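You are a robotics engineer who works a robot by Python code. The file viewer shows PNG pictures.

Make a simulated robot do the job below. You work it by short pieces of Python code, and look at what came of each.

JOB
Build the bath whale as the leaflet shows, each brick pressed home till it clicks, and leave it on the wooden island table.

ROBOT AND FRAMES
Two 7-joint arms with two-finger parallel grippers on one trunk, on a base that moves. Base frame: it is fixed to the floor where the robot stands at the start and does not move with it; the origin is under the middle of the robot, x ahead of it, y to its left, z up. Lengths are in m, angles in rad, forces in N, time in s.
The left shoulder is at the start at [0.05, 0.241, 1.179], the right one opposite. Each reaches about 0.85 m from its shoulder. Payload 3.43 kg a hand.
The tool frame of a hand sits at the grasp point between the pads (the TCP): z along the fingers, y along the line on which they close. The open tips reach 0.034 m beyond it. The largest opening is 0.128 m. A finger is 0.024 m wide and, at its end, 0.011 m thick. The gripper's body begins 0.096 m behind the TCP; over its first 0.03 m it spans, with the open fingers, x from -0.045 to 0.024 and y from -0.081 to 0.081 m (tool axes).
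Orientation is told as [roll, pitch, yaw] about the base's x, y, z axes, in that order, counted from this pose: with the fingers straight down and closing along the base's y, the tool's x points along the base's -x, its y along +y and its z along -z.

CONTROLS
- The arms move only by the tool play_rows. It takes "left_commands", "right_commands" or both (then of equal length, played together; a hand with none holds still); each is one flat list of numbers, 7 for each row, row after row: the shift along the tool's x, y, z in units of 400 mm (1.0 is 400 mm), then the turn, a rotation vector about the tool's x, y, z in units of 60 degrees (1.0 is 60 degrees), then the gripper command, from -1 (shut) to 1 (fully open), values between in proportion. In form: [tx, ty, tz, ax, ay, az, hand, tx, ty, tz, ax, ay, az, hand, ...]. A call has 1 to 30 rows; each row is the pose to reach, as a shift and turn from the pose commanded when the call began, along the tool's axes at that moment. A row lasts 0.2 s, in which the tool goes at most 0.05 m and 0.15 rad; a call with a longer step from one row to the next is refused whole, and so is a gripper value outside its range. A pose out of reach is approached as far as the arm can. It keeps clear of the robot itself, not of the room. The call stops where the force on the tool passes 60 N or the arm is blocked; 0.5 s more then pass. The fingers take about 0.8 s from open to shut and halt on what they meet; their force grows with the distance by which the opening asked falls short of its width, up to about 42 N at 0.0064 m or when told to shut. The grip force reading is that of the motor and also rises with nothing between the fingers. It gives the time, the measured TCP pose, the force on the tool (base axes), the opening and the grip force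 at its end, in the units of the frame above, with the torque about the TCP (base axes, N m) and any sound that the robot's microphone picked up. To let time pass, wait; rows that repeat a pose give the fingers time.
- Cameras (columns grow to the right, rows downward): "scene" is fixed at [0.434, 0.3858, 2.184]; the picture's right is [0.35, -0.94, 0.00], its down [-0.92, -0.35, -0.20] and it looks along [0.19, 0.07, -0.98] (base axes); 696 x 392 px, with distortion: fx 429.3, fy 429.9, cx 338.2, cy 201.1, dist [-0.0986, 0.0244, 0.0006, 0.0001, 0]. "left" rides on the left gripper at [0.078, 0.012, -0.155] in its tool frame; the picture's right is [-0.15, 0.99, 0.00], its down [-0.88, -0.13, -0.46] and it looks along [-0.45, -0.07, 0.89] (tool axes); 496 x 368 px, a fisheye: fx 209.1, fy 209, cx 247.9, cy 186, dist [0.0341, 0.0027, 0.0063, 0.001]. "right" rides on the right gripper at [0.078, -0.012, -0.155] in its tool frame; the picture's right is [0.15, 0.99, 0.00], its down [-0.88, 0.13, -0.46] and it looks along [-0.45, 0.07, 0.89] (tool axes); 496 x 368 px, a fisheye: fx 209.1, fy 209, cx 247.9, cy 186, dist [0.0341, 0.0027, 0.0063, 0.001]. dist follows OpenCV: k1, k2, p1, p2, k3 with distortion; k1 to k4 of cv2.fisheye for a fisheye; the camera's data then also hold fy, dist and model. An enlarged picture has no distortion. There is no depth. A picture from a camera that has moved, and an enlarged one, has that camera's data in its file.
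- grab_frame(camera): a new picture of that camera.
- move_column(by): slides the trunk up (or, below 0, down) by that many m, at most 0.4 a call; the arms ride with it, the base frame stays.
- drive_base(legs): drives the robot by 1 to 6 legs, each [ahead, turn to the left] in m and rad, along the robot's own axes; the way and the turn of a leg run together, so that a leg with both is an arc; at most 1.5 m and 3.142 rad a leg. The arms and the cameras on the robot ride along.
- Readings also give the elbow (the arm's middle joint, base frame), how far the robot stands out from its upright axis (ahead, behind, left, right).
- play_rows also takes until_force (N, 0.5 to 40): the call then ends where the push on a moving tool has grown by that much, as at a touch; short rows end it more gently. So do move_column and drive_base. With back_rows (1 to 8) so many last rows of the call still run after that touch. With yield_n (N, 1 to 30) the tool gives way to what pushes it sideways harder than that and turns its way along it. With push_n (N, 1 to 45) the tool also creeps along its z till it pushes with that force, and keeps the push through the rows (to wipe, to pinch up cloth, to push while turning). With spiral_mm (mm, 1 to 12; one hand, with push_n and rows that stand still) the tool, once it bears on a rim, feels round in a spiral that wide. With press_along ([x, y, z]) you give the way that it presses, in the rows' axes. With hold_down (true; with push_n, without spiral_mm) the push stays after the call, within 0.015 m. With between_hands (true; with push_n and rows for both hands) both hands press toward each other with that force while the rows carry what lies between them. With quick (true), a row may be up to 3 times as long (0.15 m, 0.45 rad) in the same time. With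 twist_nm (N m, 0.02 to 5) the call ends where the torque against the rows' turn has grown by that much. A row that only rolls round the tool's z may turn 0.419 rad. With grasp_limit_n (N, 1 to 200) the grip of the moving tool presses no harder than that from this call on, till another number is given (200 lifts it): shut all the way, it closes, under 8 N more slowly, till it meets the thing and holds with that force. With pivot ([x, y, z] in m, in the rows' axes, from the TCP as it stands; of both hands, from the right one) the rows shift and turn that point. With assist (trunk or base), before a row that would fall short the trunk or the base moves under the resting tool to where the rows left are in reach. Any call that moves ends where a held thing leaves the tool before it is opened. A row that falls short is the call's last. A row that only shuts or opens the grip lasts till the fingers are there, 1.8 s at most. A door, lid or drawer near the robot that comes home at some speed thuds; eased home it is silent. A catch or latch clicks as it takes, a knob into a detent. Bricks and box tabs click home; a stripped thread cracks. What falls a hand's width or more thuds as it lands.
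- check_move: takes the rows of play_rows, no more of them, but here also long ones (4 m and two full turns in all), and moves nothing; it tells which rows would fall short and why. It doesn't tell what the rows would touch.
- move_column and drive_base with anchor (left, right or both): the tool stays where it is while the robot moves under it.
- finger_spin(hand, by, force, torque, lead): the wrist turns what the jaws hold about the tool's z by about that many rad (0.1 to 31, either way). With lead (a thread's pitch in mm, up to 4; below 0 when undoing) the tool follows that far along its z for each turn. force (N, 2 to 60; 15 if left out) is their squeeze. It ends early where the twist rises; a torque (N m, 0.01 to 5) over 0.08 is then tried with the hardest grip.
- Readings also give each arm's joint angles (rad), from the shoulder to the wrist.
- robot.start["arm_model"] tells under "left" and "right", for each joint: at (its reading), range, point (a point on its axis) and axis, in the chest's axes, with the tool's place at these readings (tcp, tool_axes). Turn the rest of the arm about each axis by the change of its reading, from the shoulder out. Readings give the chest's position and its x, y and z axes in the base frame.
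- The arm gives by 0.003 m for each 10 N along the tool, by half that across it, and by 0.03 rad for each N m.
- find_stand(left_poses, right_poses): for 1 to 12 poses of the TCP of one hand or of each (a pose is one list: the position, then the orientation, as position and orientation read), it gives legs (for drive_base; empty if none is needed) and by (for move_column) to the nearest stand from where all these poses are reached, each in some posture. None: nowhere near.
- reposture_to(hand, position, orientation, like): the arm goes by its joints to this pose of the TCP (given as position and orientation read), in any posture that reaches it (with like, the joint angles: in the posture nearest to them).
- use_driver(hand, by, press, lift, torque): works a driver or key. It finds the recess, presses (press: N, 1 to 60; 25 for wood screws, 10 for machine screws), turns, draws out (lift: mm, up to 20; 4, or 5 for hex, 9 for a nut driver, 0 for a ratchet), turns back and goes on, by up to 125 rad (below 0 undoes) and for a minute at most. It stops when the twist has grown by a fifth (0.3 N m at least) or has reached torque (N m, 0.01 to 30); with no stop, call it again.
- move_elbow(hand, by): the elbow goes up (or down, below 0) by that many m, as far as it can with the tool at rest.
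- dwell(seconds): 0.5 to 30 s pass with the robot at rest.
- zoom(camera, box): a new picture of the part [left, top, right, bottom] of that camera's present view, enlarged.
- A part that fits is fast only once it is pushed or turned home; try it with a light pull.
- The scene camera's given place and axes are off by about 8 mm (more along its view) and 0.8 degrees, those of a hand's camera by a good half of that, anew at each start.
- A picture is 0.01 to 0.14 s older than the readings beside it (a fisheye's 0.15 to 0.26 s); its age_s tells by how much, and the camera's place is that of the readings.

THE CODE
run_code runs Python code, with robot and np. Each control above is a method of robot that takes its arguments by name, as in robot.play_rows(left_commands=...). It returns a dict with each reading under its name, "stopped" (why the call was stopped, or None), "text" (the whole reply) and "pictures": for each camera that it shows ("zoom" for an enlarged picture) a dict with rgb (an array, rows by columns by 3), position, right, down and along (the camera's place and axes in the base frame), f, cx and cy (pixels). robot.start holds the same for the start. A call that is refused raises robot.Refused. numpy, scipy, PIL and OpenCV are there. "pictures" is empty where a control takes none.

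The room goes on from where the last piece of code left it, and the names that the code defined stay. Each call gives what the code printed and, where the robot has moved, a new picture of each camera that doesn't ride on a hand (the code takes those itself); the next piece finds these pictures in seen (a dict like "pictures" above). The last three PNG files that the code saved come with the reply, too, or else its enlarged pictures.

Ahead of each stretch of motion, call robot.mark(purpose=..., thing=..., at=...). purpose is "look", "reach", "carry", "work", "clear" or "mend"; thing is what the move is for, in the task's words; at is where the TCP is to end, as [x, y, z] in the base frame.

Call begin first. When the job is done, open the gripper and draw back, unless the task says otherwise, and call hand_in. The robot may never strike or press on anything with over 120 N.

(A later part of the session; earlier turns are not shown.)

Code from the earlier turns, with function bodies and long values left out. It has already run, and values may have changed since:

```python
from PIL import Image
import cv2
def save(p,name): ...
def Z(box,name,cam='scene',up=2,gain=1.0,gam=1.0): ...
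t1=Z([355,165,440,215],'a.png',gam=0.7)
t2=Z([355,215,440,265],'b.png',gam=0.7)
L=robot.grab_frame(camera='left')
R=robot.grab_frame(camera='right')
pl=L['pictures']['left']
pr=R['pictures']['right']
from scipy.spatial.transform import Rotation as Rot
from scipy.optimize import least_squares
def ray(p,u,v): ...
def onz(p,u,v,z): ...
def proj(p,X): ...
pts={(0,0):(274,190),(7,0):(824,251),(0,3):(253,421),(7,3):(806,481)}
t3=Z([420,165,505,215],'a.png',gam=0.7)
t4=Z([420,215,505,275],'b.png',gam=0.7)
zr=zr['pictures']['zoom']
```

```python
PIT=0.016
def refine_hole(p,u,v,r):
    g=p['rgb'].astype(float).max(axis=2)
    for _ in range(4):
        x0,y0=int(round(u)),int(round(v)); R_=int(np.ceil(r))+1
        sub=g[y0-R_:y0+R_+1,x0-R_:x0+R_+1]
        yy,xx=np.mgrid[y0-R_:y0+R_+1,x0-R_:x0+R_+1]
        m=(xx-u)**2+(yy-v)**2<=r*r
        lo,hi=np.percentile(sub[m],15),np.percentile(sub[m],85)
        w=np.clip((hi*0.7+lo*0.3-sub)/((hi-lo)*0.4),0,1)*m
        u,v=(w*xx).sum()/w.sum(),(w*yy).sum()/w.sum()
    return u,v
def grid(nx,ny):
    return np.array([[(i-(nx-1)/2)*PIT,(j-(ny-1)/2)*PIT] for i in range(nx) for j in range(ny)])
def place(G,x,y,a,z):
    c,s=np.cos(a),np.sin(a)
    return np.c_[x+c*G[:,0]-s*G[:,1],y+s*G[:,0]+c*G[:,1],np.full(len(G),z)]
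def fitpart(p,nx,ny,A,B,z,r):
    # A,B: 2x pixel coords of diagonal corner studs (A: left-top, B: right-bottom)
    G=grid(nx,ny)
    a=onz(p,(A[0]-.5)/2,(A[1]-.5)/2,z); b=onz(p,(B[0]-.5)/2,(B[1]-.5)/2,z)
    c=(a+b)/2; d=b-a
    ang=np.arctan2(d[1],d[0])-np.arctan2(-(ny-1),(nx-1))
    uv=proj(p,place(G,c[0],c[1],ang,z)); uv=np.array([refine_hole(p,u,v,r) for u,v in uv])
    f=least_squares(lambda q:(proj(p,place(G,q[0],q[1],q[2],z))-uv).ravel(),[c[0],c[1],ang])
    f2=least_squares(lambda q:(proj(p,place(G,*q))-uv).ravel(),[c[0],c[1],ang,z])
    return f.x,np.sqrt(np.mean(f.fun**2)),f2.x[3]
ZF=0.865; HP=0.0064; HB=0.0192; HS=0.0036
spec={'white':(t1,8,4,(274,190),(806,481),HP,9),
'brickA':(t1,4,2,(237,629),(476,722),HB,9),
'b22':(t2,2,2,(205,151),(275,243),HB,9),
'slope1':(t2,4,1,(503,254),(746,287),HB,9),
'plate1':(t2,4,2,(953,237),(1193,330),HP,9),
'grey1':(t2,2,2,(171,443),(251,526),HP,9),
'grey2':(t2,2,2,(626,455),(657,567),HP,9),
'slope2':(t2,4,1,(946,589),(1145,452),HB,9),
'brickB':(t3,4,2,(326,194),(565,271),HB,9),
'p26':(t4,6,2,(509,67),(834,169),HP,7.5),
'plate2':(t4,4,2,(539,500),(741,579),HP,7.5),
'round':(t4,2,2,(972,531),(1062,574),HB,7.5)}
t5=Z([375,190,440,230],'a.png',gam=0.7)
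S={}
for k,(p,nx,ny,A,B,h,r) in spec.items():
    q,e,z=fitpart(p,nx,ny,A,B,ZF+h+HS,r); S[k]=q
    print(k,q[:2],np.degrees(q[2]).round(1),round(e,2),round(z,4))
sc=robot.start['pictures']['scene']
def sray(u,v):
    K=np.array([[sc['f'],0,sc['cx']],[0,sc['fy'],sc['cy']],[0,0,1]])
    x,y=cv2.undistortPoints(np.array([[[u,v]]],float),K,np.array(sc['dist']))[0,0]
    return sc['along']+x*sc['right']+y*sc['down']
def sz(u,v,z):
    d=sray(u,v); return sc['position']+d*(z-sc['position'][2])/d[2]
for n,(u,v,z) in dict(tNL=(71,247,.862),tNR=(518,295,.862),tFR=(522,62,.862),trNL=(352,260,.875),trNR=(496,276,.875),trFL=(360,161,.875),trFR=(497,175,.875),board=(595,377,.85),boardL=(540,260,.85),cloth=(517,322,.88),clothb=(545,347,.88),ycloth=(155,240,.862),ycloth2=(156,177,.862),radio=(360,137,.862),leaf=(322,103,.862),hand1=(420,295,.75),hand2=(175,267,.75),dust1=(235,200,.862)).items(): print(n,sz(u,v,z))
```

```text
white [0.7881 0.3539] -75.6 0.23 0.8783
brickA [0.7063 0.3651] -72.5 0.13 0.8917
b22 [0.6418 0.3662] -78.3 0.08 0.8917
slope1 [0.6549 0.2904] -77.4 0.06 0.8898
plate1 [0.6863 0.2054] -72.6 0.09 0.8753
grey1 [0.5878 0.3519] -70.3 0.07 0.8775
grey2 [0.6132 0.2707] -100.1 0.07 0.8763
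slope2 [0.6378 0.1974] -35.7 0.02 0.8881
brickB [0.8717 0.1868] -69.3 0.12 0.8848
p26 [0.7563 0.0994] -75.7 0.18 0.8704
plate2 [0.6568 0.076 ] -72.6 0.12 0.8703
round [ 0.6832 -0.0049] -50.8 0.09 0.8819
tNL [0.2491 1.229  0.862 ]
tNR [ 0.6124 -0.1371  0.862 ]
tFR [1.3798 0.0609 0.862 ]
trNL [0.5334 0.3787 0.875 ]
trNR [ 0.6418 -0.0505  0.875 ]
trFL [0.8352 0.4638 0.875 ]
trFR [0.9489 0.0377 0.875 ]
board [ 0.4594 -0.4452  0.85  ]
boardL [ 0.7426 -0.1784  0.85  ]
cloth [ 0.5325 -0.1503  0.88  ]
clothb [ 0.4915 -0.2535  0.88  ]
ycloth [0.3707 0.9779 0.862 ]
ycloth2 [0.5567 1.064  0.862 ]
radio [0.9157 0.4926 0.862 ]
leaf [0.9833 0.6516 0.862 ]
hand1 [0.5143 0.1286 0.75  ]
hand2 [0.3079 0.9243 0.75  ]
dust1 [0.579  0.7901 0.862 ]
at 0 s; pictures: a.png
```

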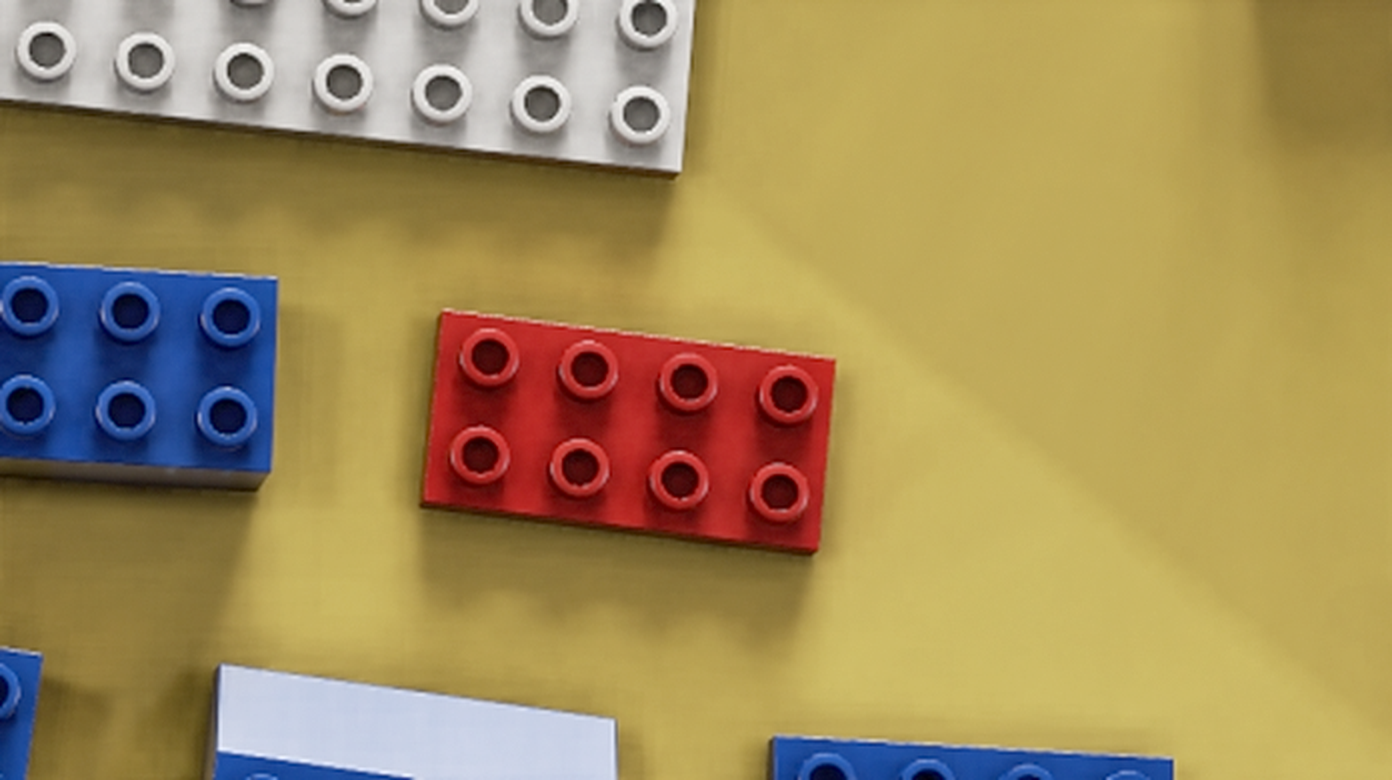

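```python
q,e,z=fitpart(t5,4,2,(489,355),(779,491),ZF+HP+HS,11); S['red']=q; print(q,np.degrees(q[2]),e,z)
def ZH(cam,box):
    return robot.zoom(camera=cam,box=box)['pictures']['zoom']
def show(ps,name,up=2,gam=0.7):
    ims=[np.clip((p['rgb']/255.)**gam*255,0,255).astype(np.uint8) for p in ps]
    h=max(i.shape[0] for i in ims)
    im=Image.fromarray(np.hstack([np.pad(i,((0,h-i.shape[0]),(0,0),(0,0))) for i in ims]))
    im.resize((int(im.width*up),int(im.height*up)),Image.LANCZOS).save(name)
l1=ZH('left',[80,0,220,100]); r1=ZH('right',[290,0,430,80])
show([l1,r1],'a.png')
f1=ZH('right',[130,135,210,215]); f2=ZH('right',[285,155,365,235])
show([f1,f2],'b.png',gam=0.5)
for p in (l1,r1,f1,f2): print({k:v for k,v in p.items() if k in('f','cx','cy')},p['rgb'].shape)
s1=Z([200,270,440,392],'c.png',gam=0.6)
```

```text
[ 0.7304  0.278  -1.3343] -76.45092801364335 0.06548523136225376 0.8762449490165921
{'f': 247.7, 'cx': 530.9, 'cy': 530.9} (496, 496, 3)
{'f': 257.9, 'cx': -57.3, 'cy': 553.0} (496, 496, 3)
{'f': 1094.0, 'cx': 696.0, 'cy': 314.1} (496, 496, 3)
{'f': 1101.1, 'cx': -197.8, 'cy': 193.3} (496, 496, 3)
at 0 s; pictures: a.png, b.png, c.png
```

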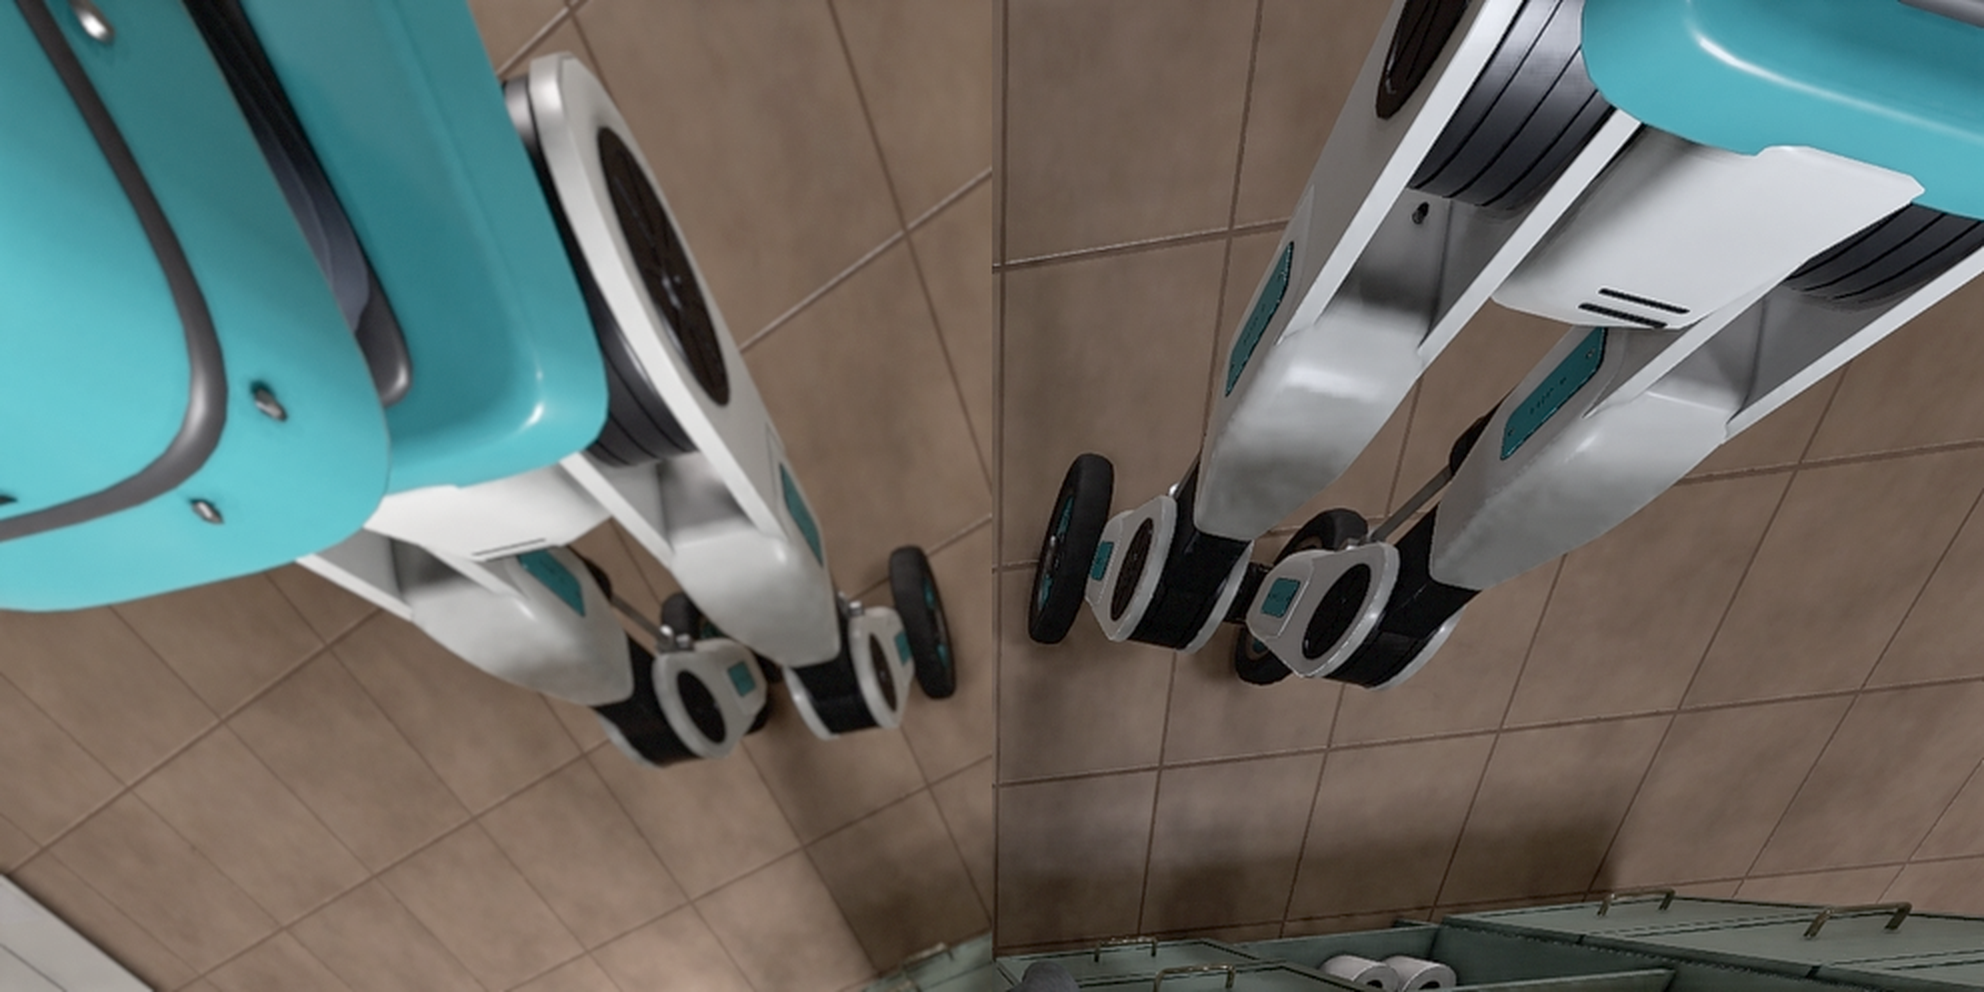

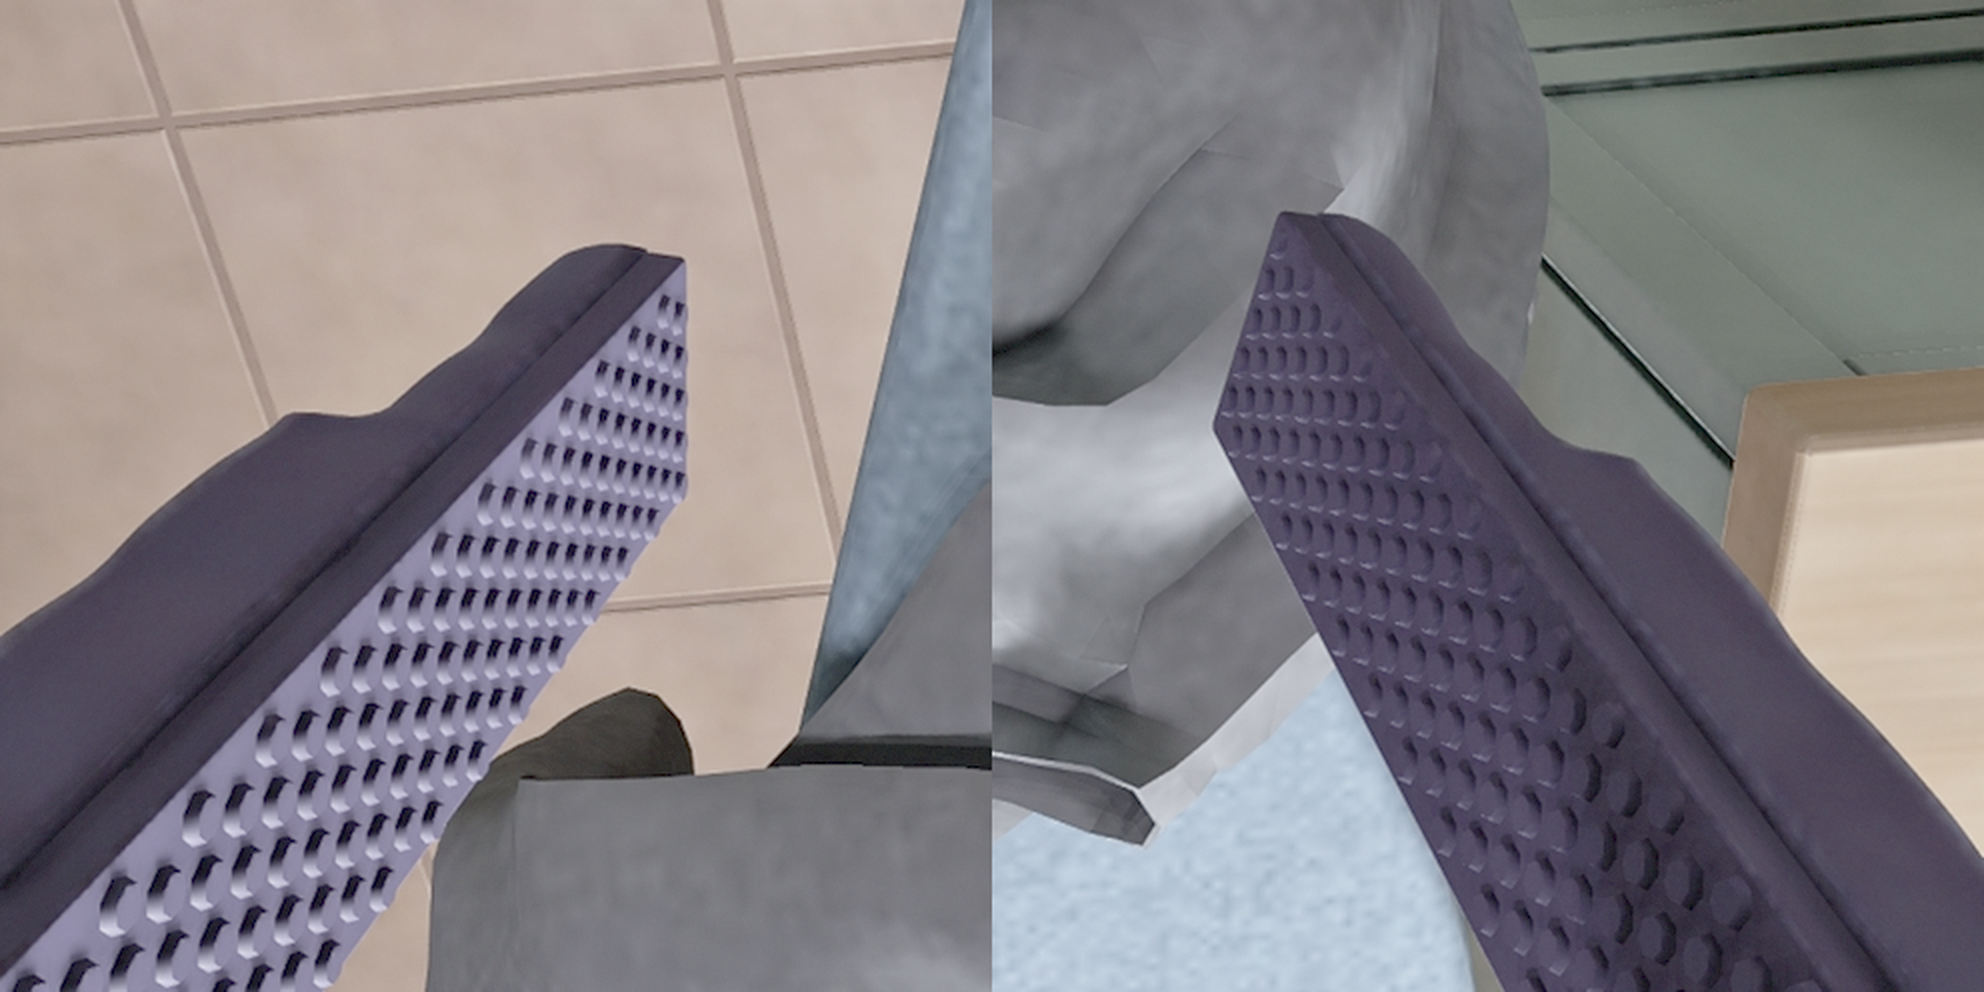

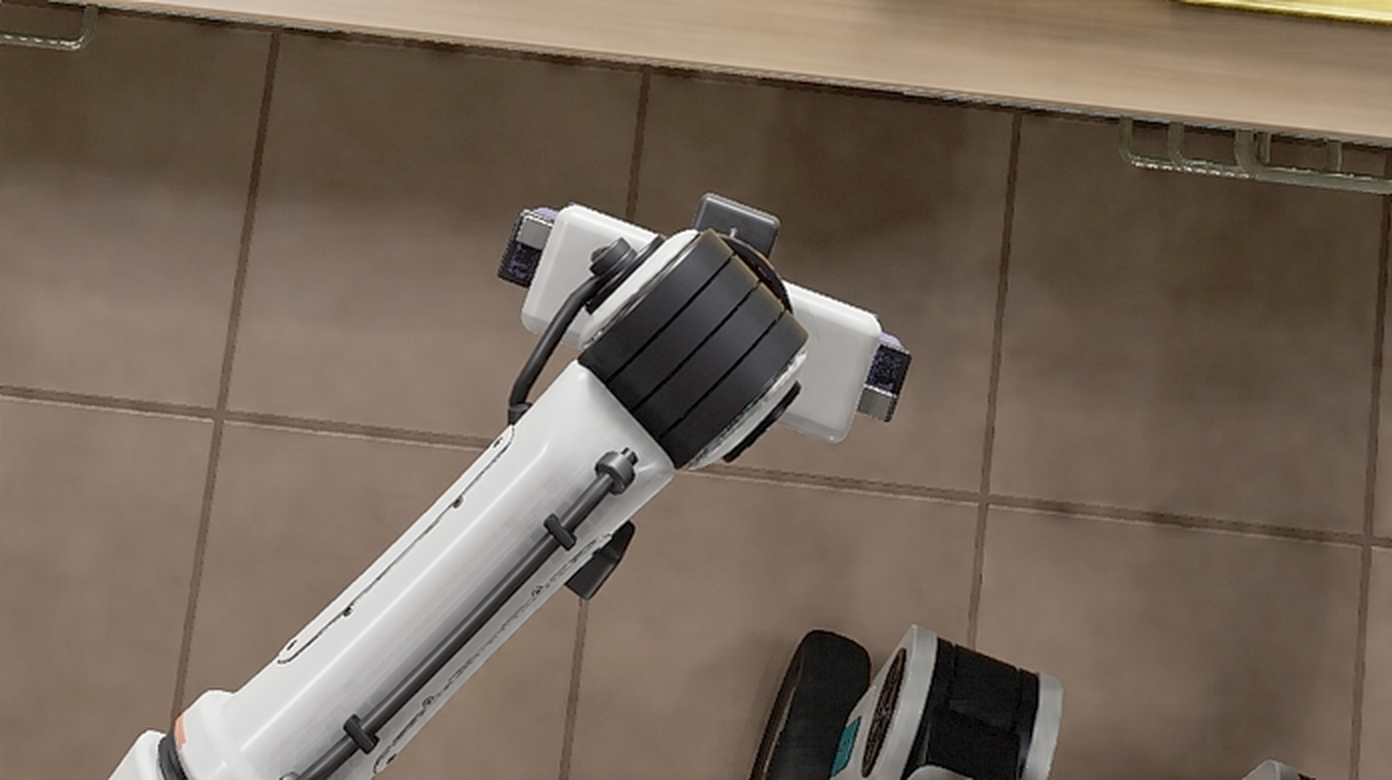

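```python
def tri(obs):
    A=np.zeros((3,3));b=np.zeros(3)
    for p,u,v in obs:
        d=ray(p,(u-.5)/2,(v-.5)/2); M=np.eye(3)-np.outer(d,d); A+=M;b+=M@p['position']
    X=np.linalg.solve(A,b)
    return X,[np.linalg.norm(np.cross(X-p['position'],ray(p,(u-.5)/2,(v-.5)/2))).round(4) for p,u,v in obs]
print('knee L',tri([(s1,985,648),(r1,1350-992,682),(l1,850,733)]))
print('wheel L',tri([(s1,828,632),(r1,1255-992,682),(l1,938,697)]))
print('wheel R',onz(r1,(1047-992)/2,642/2,0.1))
print('handle',tri([(s1,1135,165),(l1,945,945)]))
for z in(0.75,0.5,0.3): print(z,onz(s1,1250/2,170/2,z)@np.array([.966,.257,0])-0.556,onz(s1,1135/2,165/2,z)@np.array([.966,.257,0])-0.556)
print('cab foot',onz(r1,(1300-992)/2,932/2,0)@np.array([.966,.257,0])-0.556)
R0=np.array([[-1,0,0],[0,1,0],[0,0,-1.]])
def Rori(o): return Rot.from_euler('xyz',o).as_matrix()@R0
Rr=Rori(robot.start['right_orientation']); Pr=np.array(robot.start['right_position'])
for p,u,v in [(f1,685,260),(f1,686,497),(f2,1282-992,212),(f2,1214-992,427)]:
    d=Rr.T@ray(p,(u-.5)/2,(v-.5)/2); o=Rr.T@(p['position']-Pr)
    print(o+d*(0.034-o[2])/d[2], o)
N=np.array([np.cos(0.26),np.sin(0.26)]); T=np.array([-N[1],N[0]])
for k,q in S.items(): print(k,'d %.3f s %.3f'%(q[:2]@N-0.556,q[:2]@T),round(np.degrees(q[2])+75.1,1))
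```

```text
knee L (array([0.1591, 0.1341, 0.4221]), [np.float64(0.0172), np.float64(0.0057), np.float64(0.0172)])
wheel L (array([0.0696, 0.2072, 0.0636]), [np.float64(0.0215), np.float64(0.0055), np.float64(0.021)])
wheel R [ 0.0861 -0.1942  0.1   ]
handle (array([0.5075, 0.1293, 0.2281]), [np.float64(0.009), np.float64(0.009)])
0.75 -0.024730124205102455 -0.028709902598066828
0.5 -0.022485480586745155 -0.027159083664675343
0.3 -0.020689765692059492 -0.025918428517962222
cab foot 0.04522670034854159
[ 0.0074 -0.0647  0.034 ] [ 0.0761 -0.0106 -0.155 ]
[-0.016  -0.0645  0.034 ] [ 0.0761 -0.0106 -0.155 ]
[0.0075 0.0634 0.034 ] [ 0.0761 -0.0106 -0.155 ]
[-0.0153  0.0634  0.034 ] [ 0.0761 -0.0106 -0.155 ]
white d 0.297 s 0.139 -0.5
brickA d 0.220 s 0.171 2.6
b22 d 0.158 s 0.189 -3.2
slope1 d 0.152 s 0.112 -2.3
plate1 d 0.160 s 0.022 2.5
grey1 d 0.103 s 0.189 4.8
grey2 d 0.106 s 0.104 -25.0
slope2 d 0.111 s 0.027 39.4
brickB d 0.334 s -0.044 5.8
p26 d 0.200 s -0.098 -0.6
plate2 d 0.098 s -0.095 2.5
round d 0.103 s -0.180 24.3
red d 0.221 s 0.081 -1.4
at 0 s; pictures: none, as the robot has not moved
```

```python
rad=Z([320,30,420,150],'a.png',gam=0.7)
cl=Z([500,245,680,385],'b.png',gam=0.7)
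rc=ZH('right',[150,110,350,260]); lc=ZH('left',[10,180,110,300]); show([rc,lc],'c.png')
def Ryaw(y): return Rori([0,0,y])
def rel_rows(P0,Rm0,poses,g=1):
    out=[]
    for P,Rm in poses:
        out+=list(Rm0.T@(np.array(P)-P0)/0.4)+list(Rot.from_matrix(Rm0.T@Rm).as_rotvec()/(np.pi/3))+[g]
    return [float(x) for x in out]
def test(d0,s0,seq):
    poses=[([d-d0,s-s0,z],Ryaw(np.radians(y))) for d,s,z,y in seq]
    r=robot.check_move(right_commands=rel_rows(Pr,Rr,poses)); print(d0,s0,r['text'])
for yy in (90,-90):
    test(-0.27,0.25,[(0.297,0.139,0.97,yy),(0.297,0.139,0.9,yy),(0.15,0.335,0.9,0),(0.103,0.189,0.9,yy),(0.13,0.335,0.91,yy),(0.334,-0.044,0.91,0),(0.103,-0.18,0.91,yy)])
```

```text
-0.27 0.25 right hand would fall short: row 1, 2, 3, 4, 5, 6, 7 (row 1: joint 1, 2 at its end (1 is at the shoulder); short by 0.123 m and 0.559 rad; another posture of the arm reaches the last pose; with assist the robot looks for a place from which the rows are in reach)
-0.27 0.25 right hand would fall short: row 1, 2, 3, 4, 5, 6, 7 (row 1: joint 1, 2 at its end (1 is at the shoulder); short by 0.123 m and 0.541 rad; another posture of the arm reaches the last pose; with assist the robot looks for a place from which the rows are in reach)
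at 0 s; pictures: scene, a.png, b.png, c.png
```

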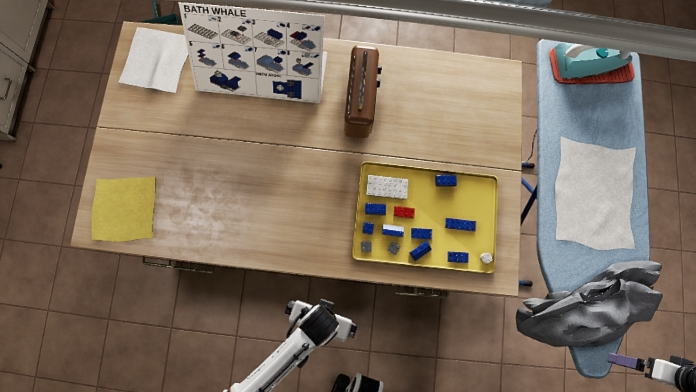

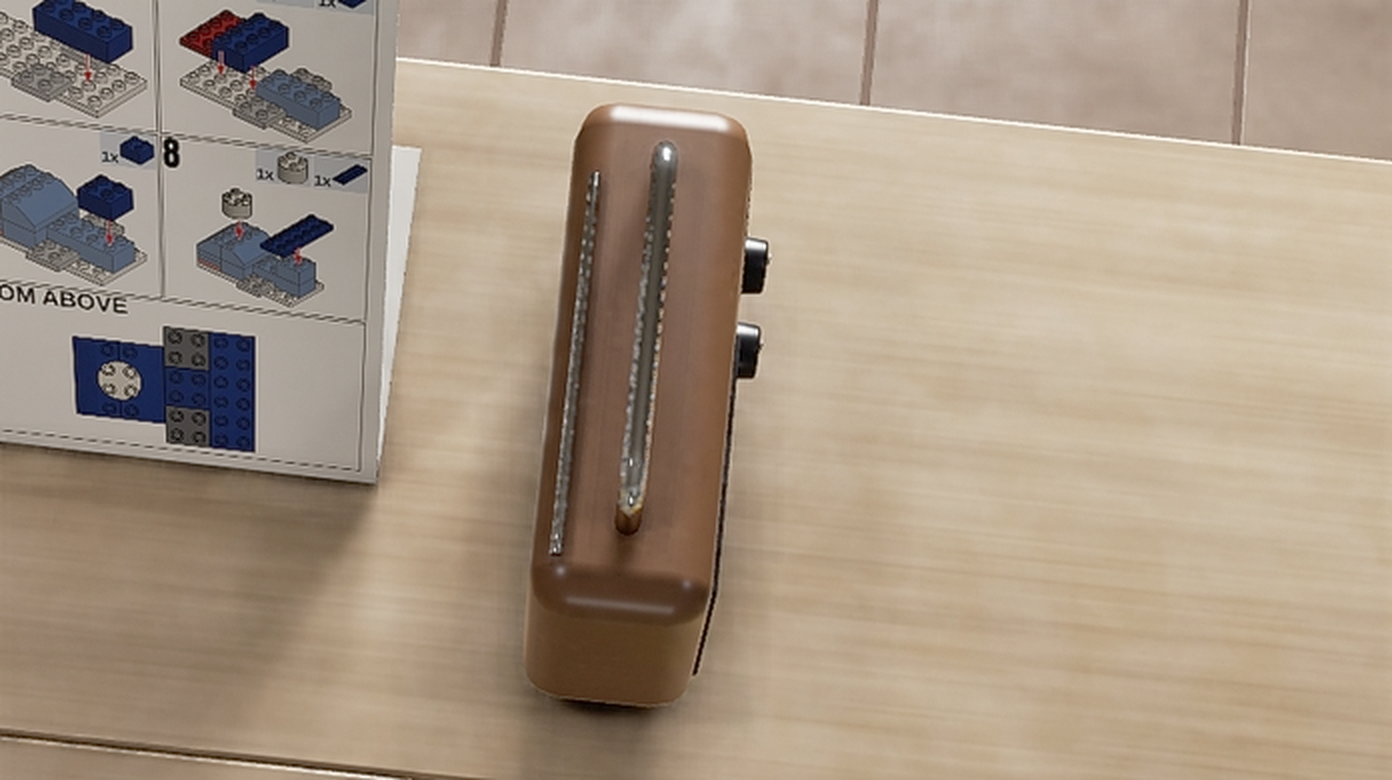

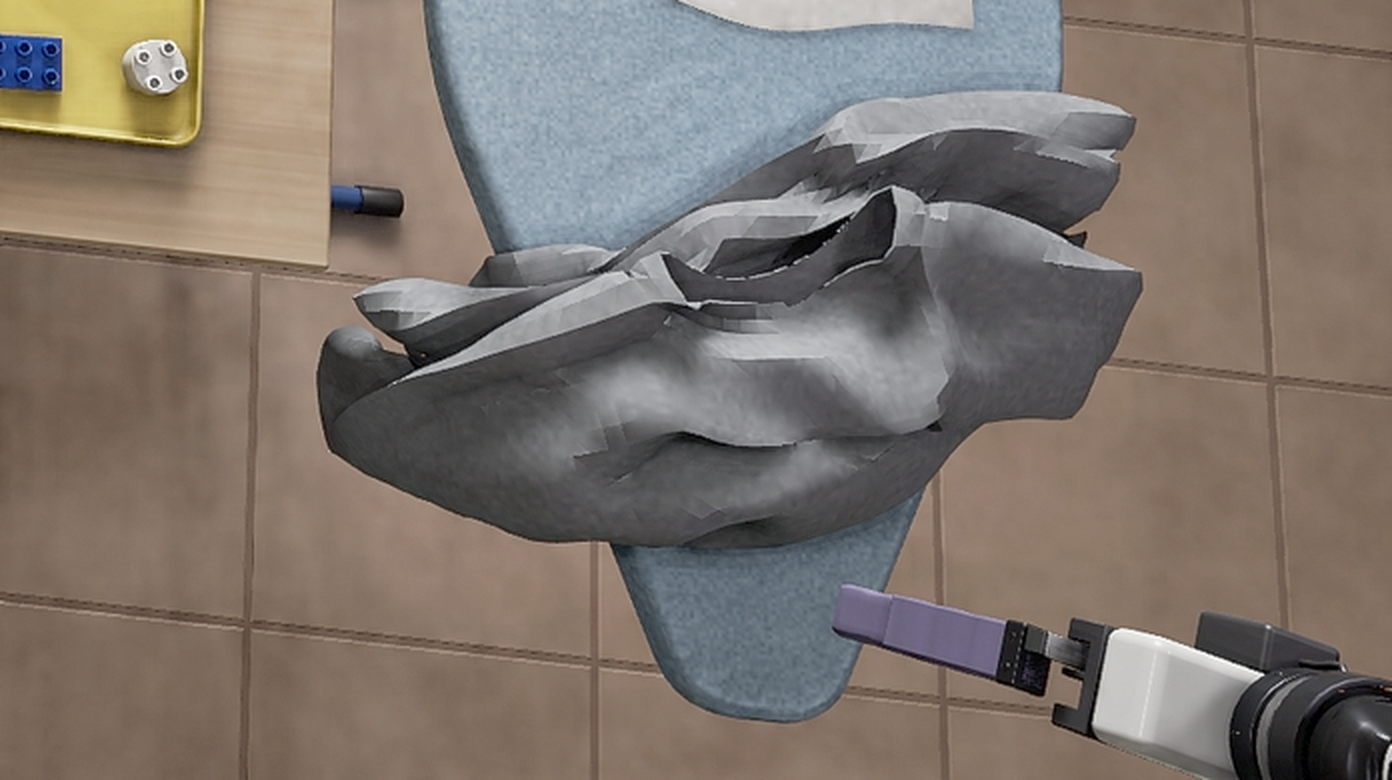

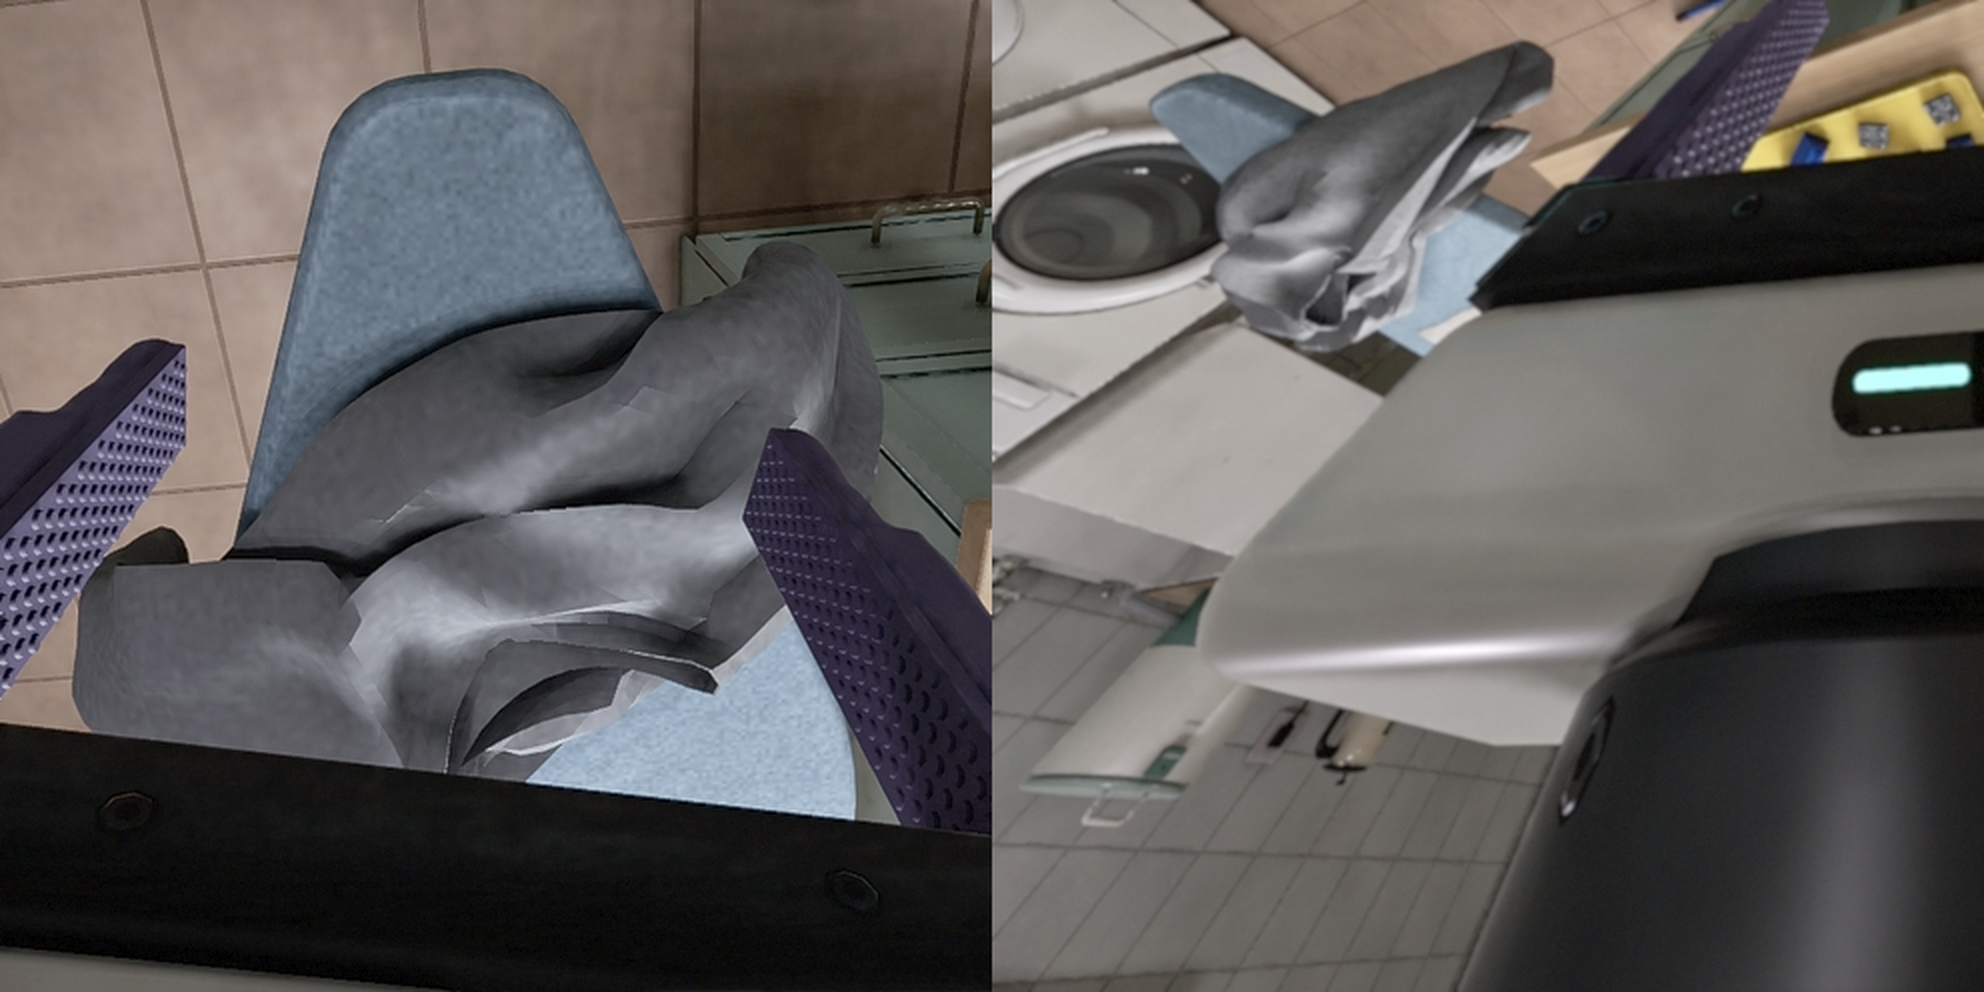

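```python
print('collar',tri([(cl,665,254),(rc,716,690)]),tri([(cl,890,188),(rc,450,770)]))
print('handle',tri([(rad,630,500),(zr,800,462)]))
AM=robot.start['arm_model']
def fk(q,h='right',full=False):
    m=AM[h]; R=np.eye(3); t=np.zeros(3); pts=[];axs=[]
    for i in range(7):
        a=np.array(m['axis'][i]); a=a/np.linalg.norm(a); p=np.array(m['point'][i])
        pts.append(R@p+t); axs.append(R@a)
        Ri=Rot.from_rotvec(a*(q[i]-m['at'][i])).as_matrix()
        t=R@(p-Ri@p)+t; R=R@Ri
    P=R@np.array(m['tcp'])+t; Rm=R@np.array(m['tool_axes']).T
    return (P,Rm,pts,axs) if full else (P,Rm)
LIM=np.array(AM['right']['range'])
def ik(P,Rm,q0,h='right',n=150,cen=0.05):
    q=np.array(q0,float); mid=LIM.mean(1); half=(LIM[:,1]-LIM[:,0])/2
    for it in range(n):
        p,r,pts,axs=fk(q,h,True)
        e=np.r_[P-p,0.3*Rot.from_matrix(Rm@r.T).as_rotvec()]
        J=np.array([np.r_[np.cross(a,p-o),0.3*a] for a,o in zip(axs,pts)]).T
        Jp=J.T@np.linalg.inv(J@J.T+1e-4*np.eye(6))
        u=(q-mid)/half
        dq=Jp@e+(np.eye(7)-np.linalg.pinv(J)@J)@(-cen*u**5/half*(it<n-10))
        dq*=min(1,0.3/np.abs(dq).max()) if np.abs(dq).max()>0 else 1
        q=np.clip(q+dq,LIM[:,0],LIM[:,1])
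    return q,np.linalg.norm(e),pts[3]
rng=np.random.default_rng(0)
def sols(P,Rm,h='right',k=12):
    out=[]
    for _ in range(k):
        q,e,el=ik(P,Rm,rng.uniform(LIM[:,0],LIM[:,1])*0.7,h,n=80,cen=0.5)
        if e<2e-3 and not any(np.abs(q-o[0]).max()<0.6 for o in out): out.append((q,el))
    return out
for (d,s,z,y) in [(0.297,0.139,0.9,90),(0.15,0.335,0.9,0),(0.334,-0.044,0.91,0)]:
    print(d,s,y)
    for q,el in sols(np.array([d+0.27,s-0.25,z-1.179]),Ryaw(np.radians(y))): print('  ',q.round(2),el.round(2))
```

```text
collar (array([ 0.6782, -0.294 ,  0.9165]), [np.float64(0.0014), np.float64(0.0014)]) (array([ 0.7593, -0.4088,  0.9047]), [np.float64(0.0028), np.float64(0.0028)])
handle (array([0.9529, 0.5071, 1.0323]), [np.float64(0.0105), np.float64(0.0105)])
0.297 0.139 90
   [ 1.37  0.3  -1.36  1.14  1.33 -1.63 -0.76] [ 0.35 -0.32 -0.06]
   [ 1.58  0.31 -1.73  1.14 -1.5   1.43  2.4 ] [ 0.35 -0.32 -0.  ]
0.15 0.335 0
   [ 1.6  -0.05 -1.74  1.39 -1.51  1.4  -1.71] [ 0.36 -0.21  0.01]
   [ 1.55 -0.04 -1.69  1.39  1.57 -1.45  1.43] [ 0.36 -0.21 -0.01]
0.334 -0.044 0
   [ 1.51  0.58 -1.56  0.98  1.54 -1.52  0.4 ] [ 0.32 -0.39 -0.02]
   [ 1.69 -0.35  1.96  0.98  1.28  1.35  2.57] [ 0.35 -0.15  0.03]
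at 0 s; pictures: none, as the robot has not moved
```

```python
def test(dc,sc_,th,seq,verbose=False):
    c,s_=np.cos(np.radians(th)),np.sin(np.radians(th))
    poses=[([c*(d-dc)+s_*(s-sc_),-s_*(d-dc)+c*(s-sc_),z],Ryaw(np.radians(y-th))) for d,s,z,y in seq]
    r=robot.check_move(right_commands=rel_rows(Pr,Rr,poses)); print(dc,sc_,th,r['text'])
    if verbose:
        q=np.array(AM['right']['at'])
        for (P,Rm),sq in zip(poses,seq):
            q,e,el=ik(np.array(P)-[0,0,1.179],Rm,q,cen=0.1); print('   ',sq,q.round(2),round(e,4),el.round(2))
def seqs(site,yy):
    d,s=site
    return [(0.297,0.139,0.97,yy),(0.297,0.139,0.9,yy),(d,s,0.9,0),(0.103,0.189,0.9,yy),(d,s,0.91,yy),(d+.05,s,0.91,0),(0.334,-0.044,0.91,0),(d+.05,s,0.99,0),(0.103,-0.18,0.91,yy),(d-.05,s,0.97,0)]
for st in [(-0.33,0.226,45),(-0.33,0.30,50),(-0.33,0.33,55)]:
    for yy in (90,-90):
        test(*st,seqs((0.15,0.335),yy),verbose=(yy==90))
```

```text
-0.33 0.226 45 every row is in reach
    (0.297, 0.139, 0.97, 90) [-0.21  1.86  0.05  1.74  1.83 -1.37 -0.61] 0.0 [ 0.09 -0.54  0.08]
    (0.297, 0.139, 0.9, 90) [-0.44  1.84  0.09  1.73  1.77 -1.18 -0.59] 0.0 [ 0.1  -0.54  0.07]
    (0.15, 0.335, 0.9, 0) [-0.97  2.35  0.64  1.97  1.82 -1.    1.7 ] 0.0 [ 0.25 -0.45  0.12]
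    (0.103, 0.189, 0.9, 90) [-0.33  1.83  0.04  2.43  1.51 -1.19  0.13] 0.0 [ 0.09 -0.54  0.07]
    (0.15, 0.335, 0.91, 90) [-0.95  2.34  0.65  1.98  1.83 -1.02  0.12] 0.0 [ 0.24 -0.45  0.12]
    (0.2, 0.335, 0.91, 0) [-0.97  2.34  0.63  1.82  1.9  -1.04  1.51] 0.0 [ 0.24 -0.46  0.11]
    (0.334, -0.044, 0.91, 0) [-0.61  1.23  0.86  1.47  1.27 -1.75  0.42] 0.0 [ 0.01 -0.54 -0.08]
    (0.2, 0.335, 0.99, 0) [-0.82  2.3   0.71  1.81  2.   -1.24  1.47] 0.0 [ 0.22 -0.46  0.14]
    (0.103, -0.18, 0.91, 90) [-1.05  0.46  1.53  2.03  1.22 -1.94 -1.49] 0.0 [-0.18 -0.4  -0.14]
    (0.09999999999999999, 0.335, 0.97, 0) [-0.82  2.34  0.76  2.12  1.91 -1.15  1.82] 0.0 [ 0.22 -0.46  0.14]
-0.33 0.226 45 right hand would fall short: row 4, 5 (row 4: joint 2, 7 at its end (1 is at the shoulder); short by 0.01 m and 0.105 rad; another posture of the arm reaches the last pose; with assist the robot looks for a place from which the rows are in reach)
-0.33 0.3 50 right hand would fall short: row 4, 10 (row 4: joint 4 at its end (1 is at the shoulder); short by 0.016 m and 0.14 rad; another posture of the arm reaches the last pose; with assist the robot looks for a place from which the rows are in reach)
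    (0.297, 0.139, 0.97, 90) [-0.72  1.23  1.06  1.79  1.37 -1.92 -0.79] 0.0 [-0.   -0.54 -0.07]
    (0.297, 0.139, 0.9, 90) [-0.69  1.15  0.87  1.78  1.28 -1.77 -0.81] 0.0 [-0.01 -0.53 -0.1 ]
    (0.15, 0.335, 0.9, 0) [-0.57  2.    0.24  2.22  1.65 -1.06  1.68] 0.0 [ 0.14 -0.52  0.1 ]
    (0.103, 0.189, 0.9, 90) [ 0.61  2.13 -1.1   2.51  1.51 -0.97 -0.16] 0.012 [-0.03 -0.51  0.13]
    (0.15, 0.335, 0.91, 90) [ 0.84  1.4  -0.91  2.23  1.44 -1.59  0.09] 0.0 [ 0.11 -0.54 -0.04]
    (0.2, 0.335, 0.91, 0) [ 1.    1.4  -1.06  2.06  1.47 -1.56  1.5 ] 0.0 [ 0.11 -0.54 -0.03]
    (0.334, -0.044, 0.91, 0) [ 1.    2.   -1.46  1.34  1.91 -1.23  0.17] 0.0 [-0.04 -0.53  0.06]
    (0.2, 0.335, 0.99, 0) [ 1.28  1.4  -1.09  2.05  1.62 -1.76  1.51] 0.0 [ 0.12 -0.54 -0.01]
    (0.103, -0.18, 0.91, 90) [ 0.78  2.57 -1.96  1.74  2.34 -0.77 -2.01] 0.0014 [-0.13 -0.43  0.17]
    (0.09999999999999999, 0.335, 0.97, 0) [-0.32  2.03  0.27  2.38  1.83 -1.21  1.78] 0.0 [ 0.11 -0.52  0.13]
-0.33 0.3 50 right hand would fall short: row 4, 9, 10 (row 4: joint 4 at its end (1 is at the shoulder); short by 0.015 m and 0.14 rad; another posture of the arm reaches the last pose; with assist the robot looks for a place from which the rows are in reach)
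-0.33 0.33 55 right hand would fall short: row 4, 5, 10 (row 4: joint 4 at its end (1 is at the shoulder); short by 0.042 m and 0.419 rad; another posture of the arm reaches the last pose; with assist the robot looks for a place from which the rows are in reach)
    (0.297, 0.139, 0.97, 90) [-0.88  1.05  1.33  1.79  1.31 -1.99 -0.93] 0.0 [-0.05 -0.52 -0.09]
    (0.297, 0.139, 0.9, 90) [-0.81  0.96  1.13  1.79  1.21 -1.85 -0.96] 0.0 [-0.06 -0.51 -0.12]
    (0.15, 0.335, 0.9, 0) [-0.6   1.29  0.55  2.33  1.36 -1.68  1.56] 0.0 [ 0.02 -0.54 -0.07]
    (0.103, 0.189, 0.9, 90) [-1.01  0.6   1.16  2.51  1.26 -1.91 -0.56] 0.015 [-0.15 -0.43 -0.14]
    (0.15, 0.335, 0.91, 90) [-0.6   1.3   0.59  2.34  1.39 -1.7  -0.01] 0.0 [ 0.02 -0.54 -0.07]
    (0.2, 0.335, 0.91, 0) [-0.56  1.33  0.57  2.16  1.4  -1.68  1.42] 0.0 [ 0.03 -0.54 -0.06]
    (0.334, -0.044, 0.91, 0) [-0.79  0.95  1.43  1.25  0.97 -1.89 -0.05] 0.0 [-0.06 -0.51 -0.12]
    (0.2, 0.335, 0.99, 0) [-0.51  1.41  0.77  2.16  1.59 -1.86  1.45] 0.0 [ 0.04 -0.55 -0.04]
    (0.103, -0.18, 0.91, 90) [-1.09  0.35  1.8   1.56  1.08 -1.93 -2.  ] 0.0 [-0.2  -0.36 -0.13]
    (0.09999999999999999, 0.335, 0.97, 0) [-0.55  1.37  0.75  2.5   1.62 -1.82  1.78] 0.0 [ 0.04 -0.55 -0.05]
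-0.33 0.33 55 right hand would fall short: row 4, 5, 9, 10 (row 4: joint 4 at its end (1 is at the shoulder); short by 0.042 m and 0.419 rad; another posture of the arm reaches the last pose; with assist the robot looks for a place from which the rows are in reach)
at 0 s; pictures: scene
```

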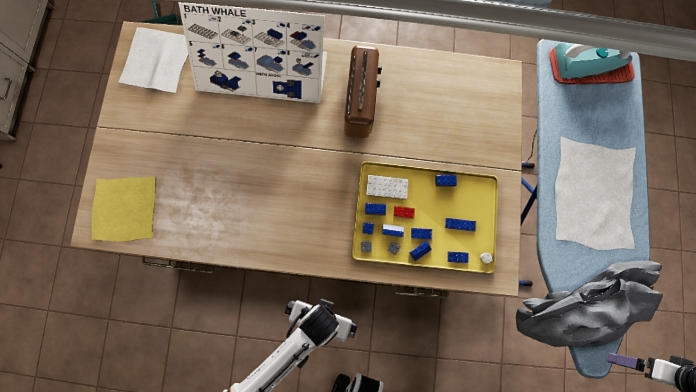

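```python
for st in [(-0.38,0.24,48),(-0.38,0.27,45),(-0.39,0.22,52)]:
    test(*st,seqs((0.15,0.335),90),verbose=True)
    d,s=0.15,0.335
    test(*st,[(0.22,0.17,0.98,90),(d,s,0.98,0),(0.16,0.02,0.98,0),(d,s,0.98,0),(0.098,-0.095,0.9,0),(d,s,0.98,0),(0.11,0.027,0.9,40),(d,s,0.98,0),(0.2,-0.098,0.9,0),(d,s,0.98,0),(0.103,-0.18,0.91,24),(d,s,1.02,0)])
```

```text
-0.38 0.24 48 every row is in reach
    (0.297, 0.139, 0.97, 90) [-0.16  1.81 -0.01  1.54  1.82 -1.41 -0.76] 0.0 [ 0.08 -0.54  0.07]
    (0.297, 0.139, 0.9, 90) [-0.4   1.78  0.05  1.53  1.79 -1.23 -0.76] 0.0 [ 0.09 -0.54  0.05]
    (0.15, 0.335, 0.9, 0) [-0.88  2.24  0.5   1.9   1.85 -1.    1.53] 0.0 [ 0.22 -0.48  0.11]
    (0.103, 0.189, 0.9, 90) [-0.58  1.31  0.53  2.31  1.37 -1.67 -0.14] 0.0 [ 0.03 -0.54 -0.07]
    (0.15, 0.335, 0.91, 90) [-0.86  2.23  0.52  1.9   1.86 -1.03 -0.05] 0.0 [ 0.21 -0.48  0.12]
    (0.2, 0.335, 0.91, 0) [-0.9   2.24  0.51  1.72  1.94 -1.05  1.34] 0.0 [ 0.22 -0.48  0.11]
    (0.334, -0.044, 0.91, 0) [-0.53  1.29  0.8   1.19  1.25 -1.71  0.27] 0.0 [ 0.03 -0.54 -0.07]
    (0.2, 0.335, 0.99, 0) [-0.75  2.21  0.58  1.71  2.   -1.26  1.31] 0.0 [ 0.19 -0.48  0.13]
    (0.103, -0.18, 0.91, 90) [-1.02  0.55  1.55  1.84  1.17 -1.94 -1.56] 0.0 [-0.17 -0.42 -0.13]
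    (0.09999999999999999, 0.335, 0.97, 0) [-0.7   2.21  0.59  2.07  1.91 -1.17  1.66] 0.0 [ 0.19 -0.48  0.14]
Traceback (most recent call last):
  File "code12", line 5, in <module>
    test(*st,[(0.22,0.17,0.98,90),(d,s,0.98,0),(0.16,0.02,0.98,0),(d,s,0.98,0),(0.098,-0.095,0.9,0),(d,s,0.98,0),(0.11,0.027,0.9,40),(d,s,0.98,0),(0.2,-0.098,0.9,0),(d,s,0.98,0),(0.103,-0.18,0.91,24),(d,s,1.02,0)])
    ~~~~^^^^^^^^^^^^^^^^^^^^^^^^^^^^^^^^^^^^^^^^^^^^^^^^^^^^^^^^^^^^^^^^^^^^^^^^^^^^^^^^^^^^^^^^^^^^^^^^^^^^^^^^^^^^^^^^^^^^^^^^^^^^^^^^^^^^^^^^^^^^^^^^^^^^^^^^^^^^^^^^^^^^^^^^^^^^^^^^^^^^^^^^^^^^^^^^^^^^^^^^^^^^^^
  File "code11", line 5, in test
    r=robot.check_move(right_commands=rel_rows(Pr,Rr,poses)); print(dc,sc_,th,r['text'])
Refused: row 12 goes too far
at 0 s; pictures: scene
```

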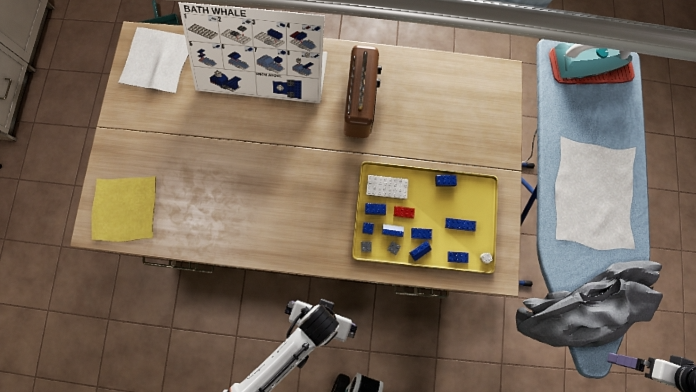

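```python
d,s=0.15,0.335
st=(-0.38,0.23,48)
test(*st,[(0.22,0.17,0.98,90),(d,s,0.98,0),(0.098,-0.095,0.9,0),(d,s,0.98,0),(0.11,0.027,0.9,40),(d,s,0.98,0)])
test(*st,[(d,s,0.98,0),(0.2,-0.098,0.9,0),(d,s,0.98,0),(0.103,-0.18,0.97,114),(0.103,-0.18,0.91,114),(d,s,1.02,0)])
test(*st,[(d,s,0.98,0),(0.334,-0.044,0.97,6),(0.334,-0.044,0.9,6),(d,s,0.98,0),(0.103,-0.18,0.97,-66),(0.103,-0.18,0.91,-66),(d,s,1.02,0)])
```

```text
-0.38 0.23 48 every row is in reach
-0.38 0.23 48 every row is in reach
-0.38 0.23 48 every row is in reach
at 0 s; pictures: scene
```

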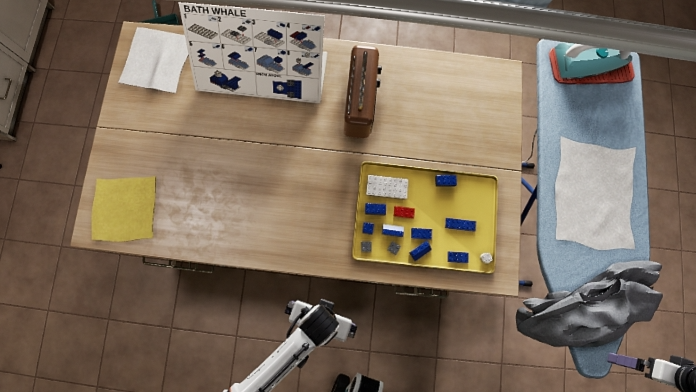

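```python
b1=ZH('left',[200,0,300,50]); b2=ZH('left',[300,0,420,90]); show([b1,b2],'a.png')
for p in (b1,b2):
    print([onz(p,u,v,0)[:2].round(2) for u,v in [(0,0),(248,0),(495,0),(495,495),(0,495)]])
```

```text
[array([-0.33,  0.23]), array([-0.29,  0.5 ]), array([-0.25,  0.77]), array([0.21, 0.77]), array([0.11, 0.1 ])]
[array([-0.65,  0.73]), array([-0.56,  1.35]), array([-0.47,  1.97]), array([0.94, 2.98]), array([0.6, 0.7])]
at 0 s; pictures: a.png
```

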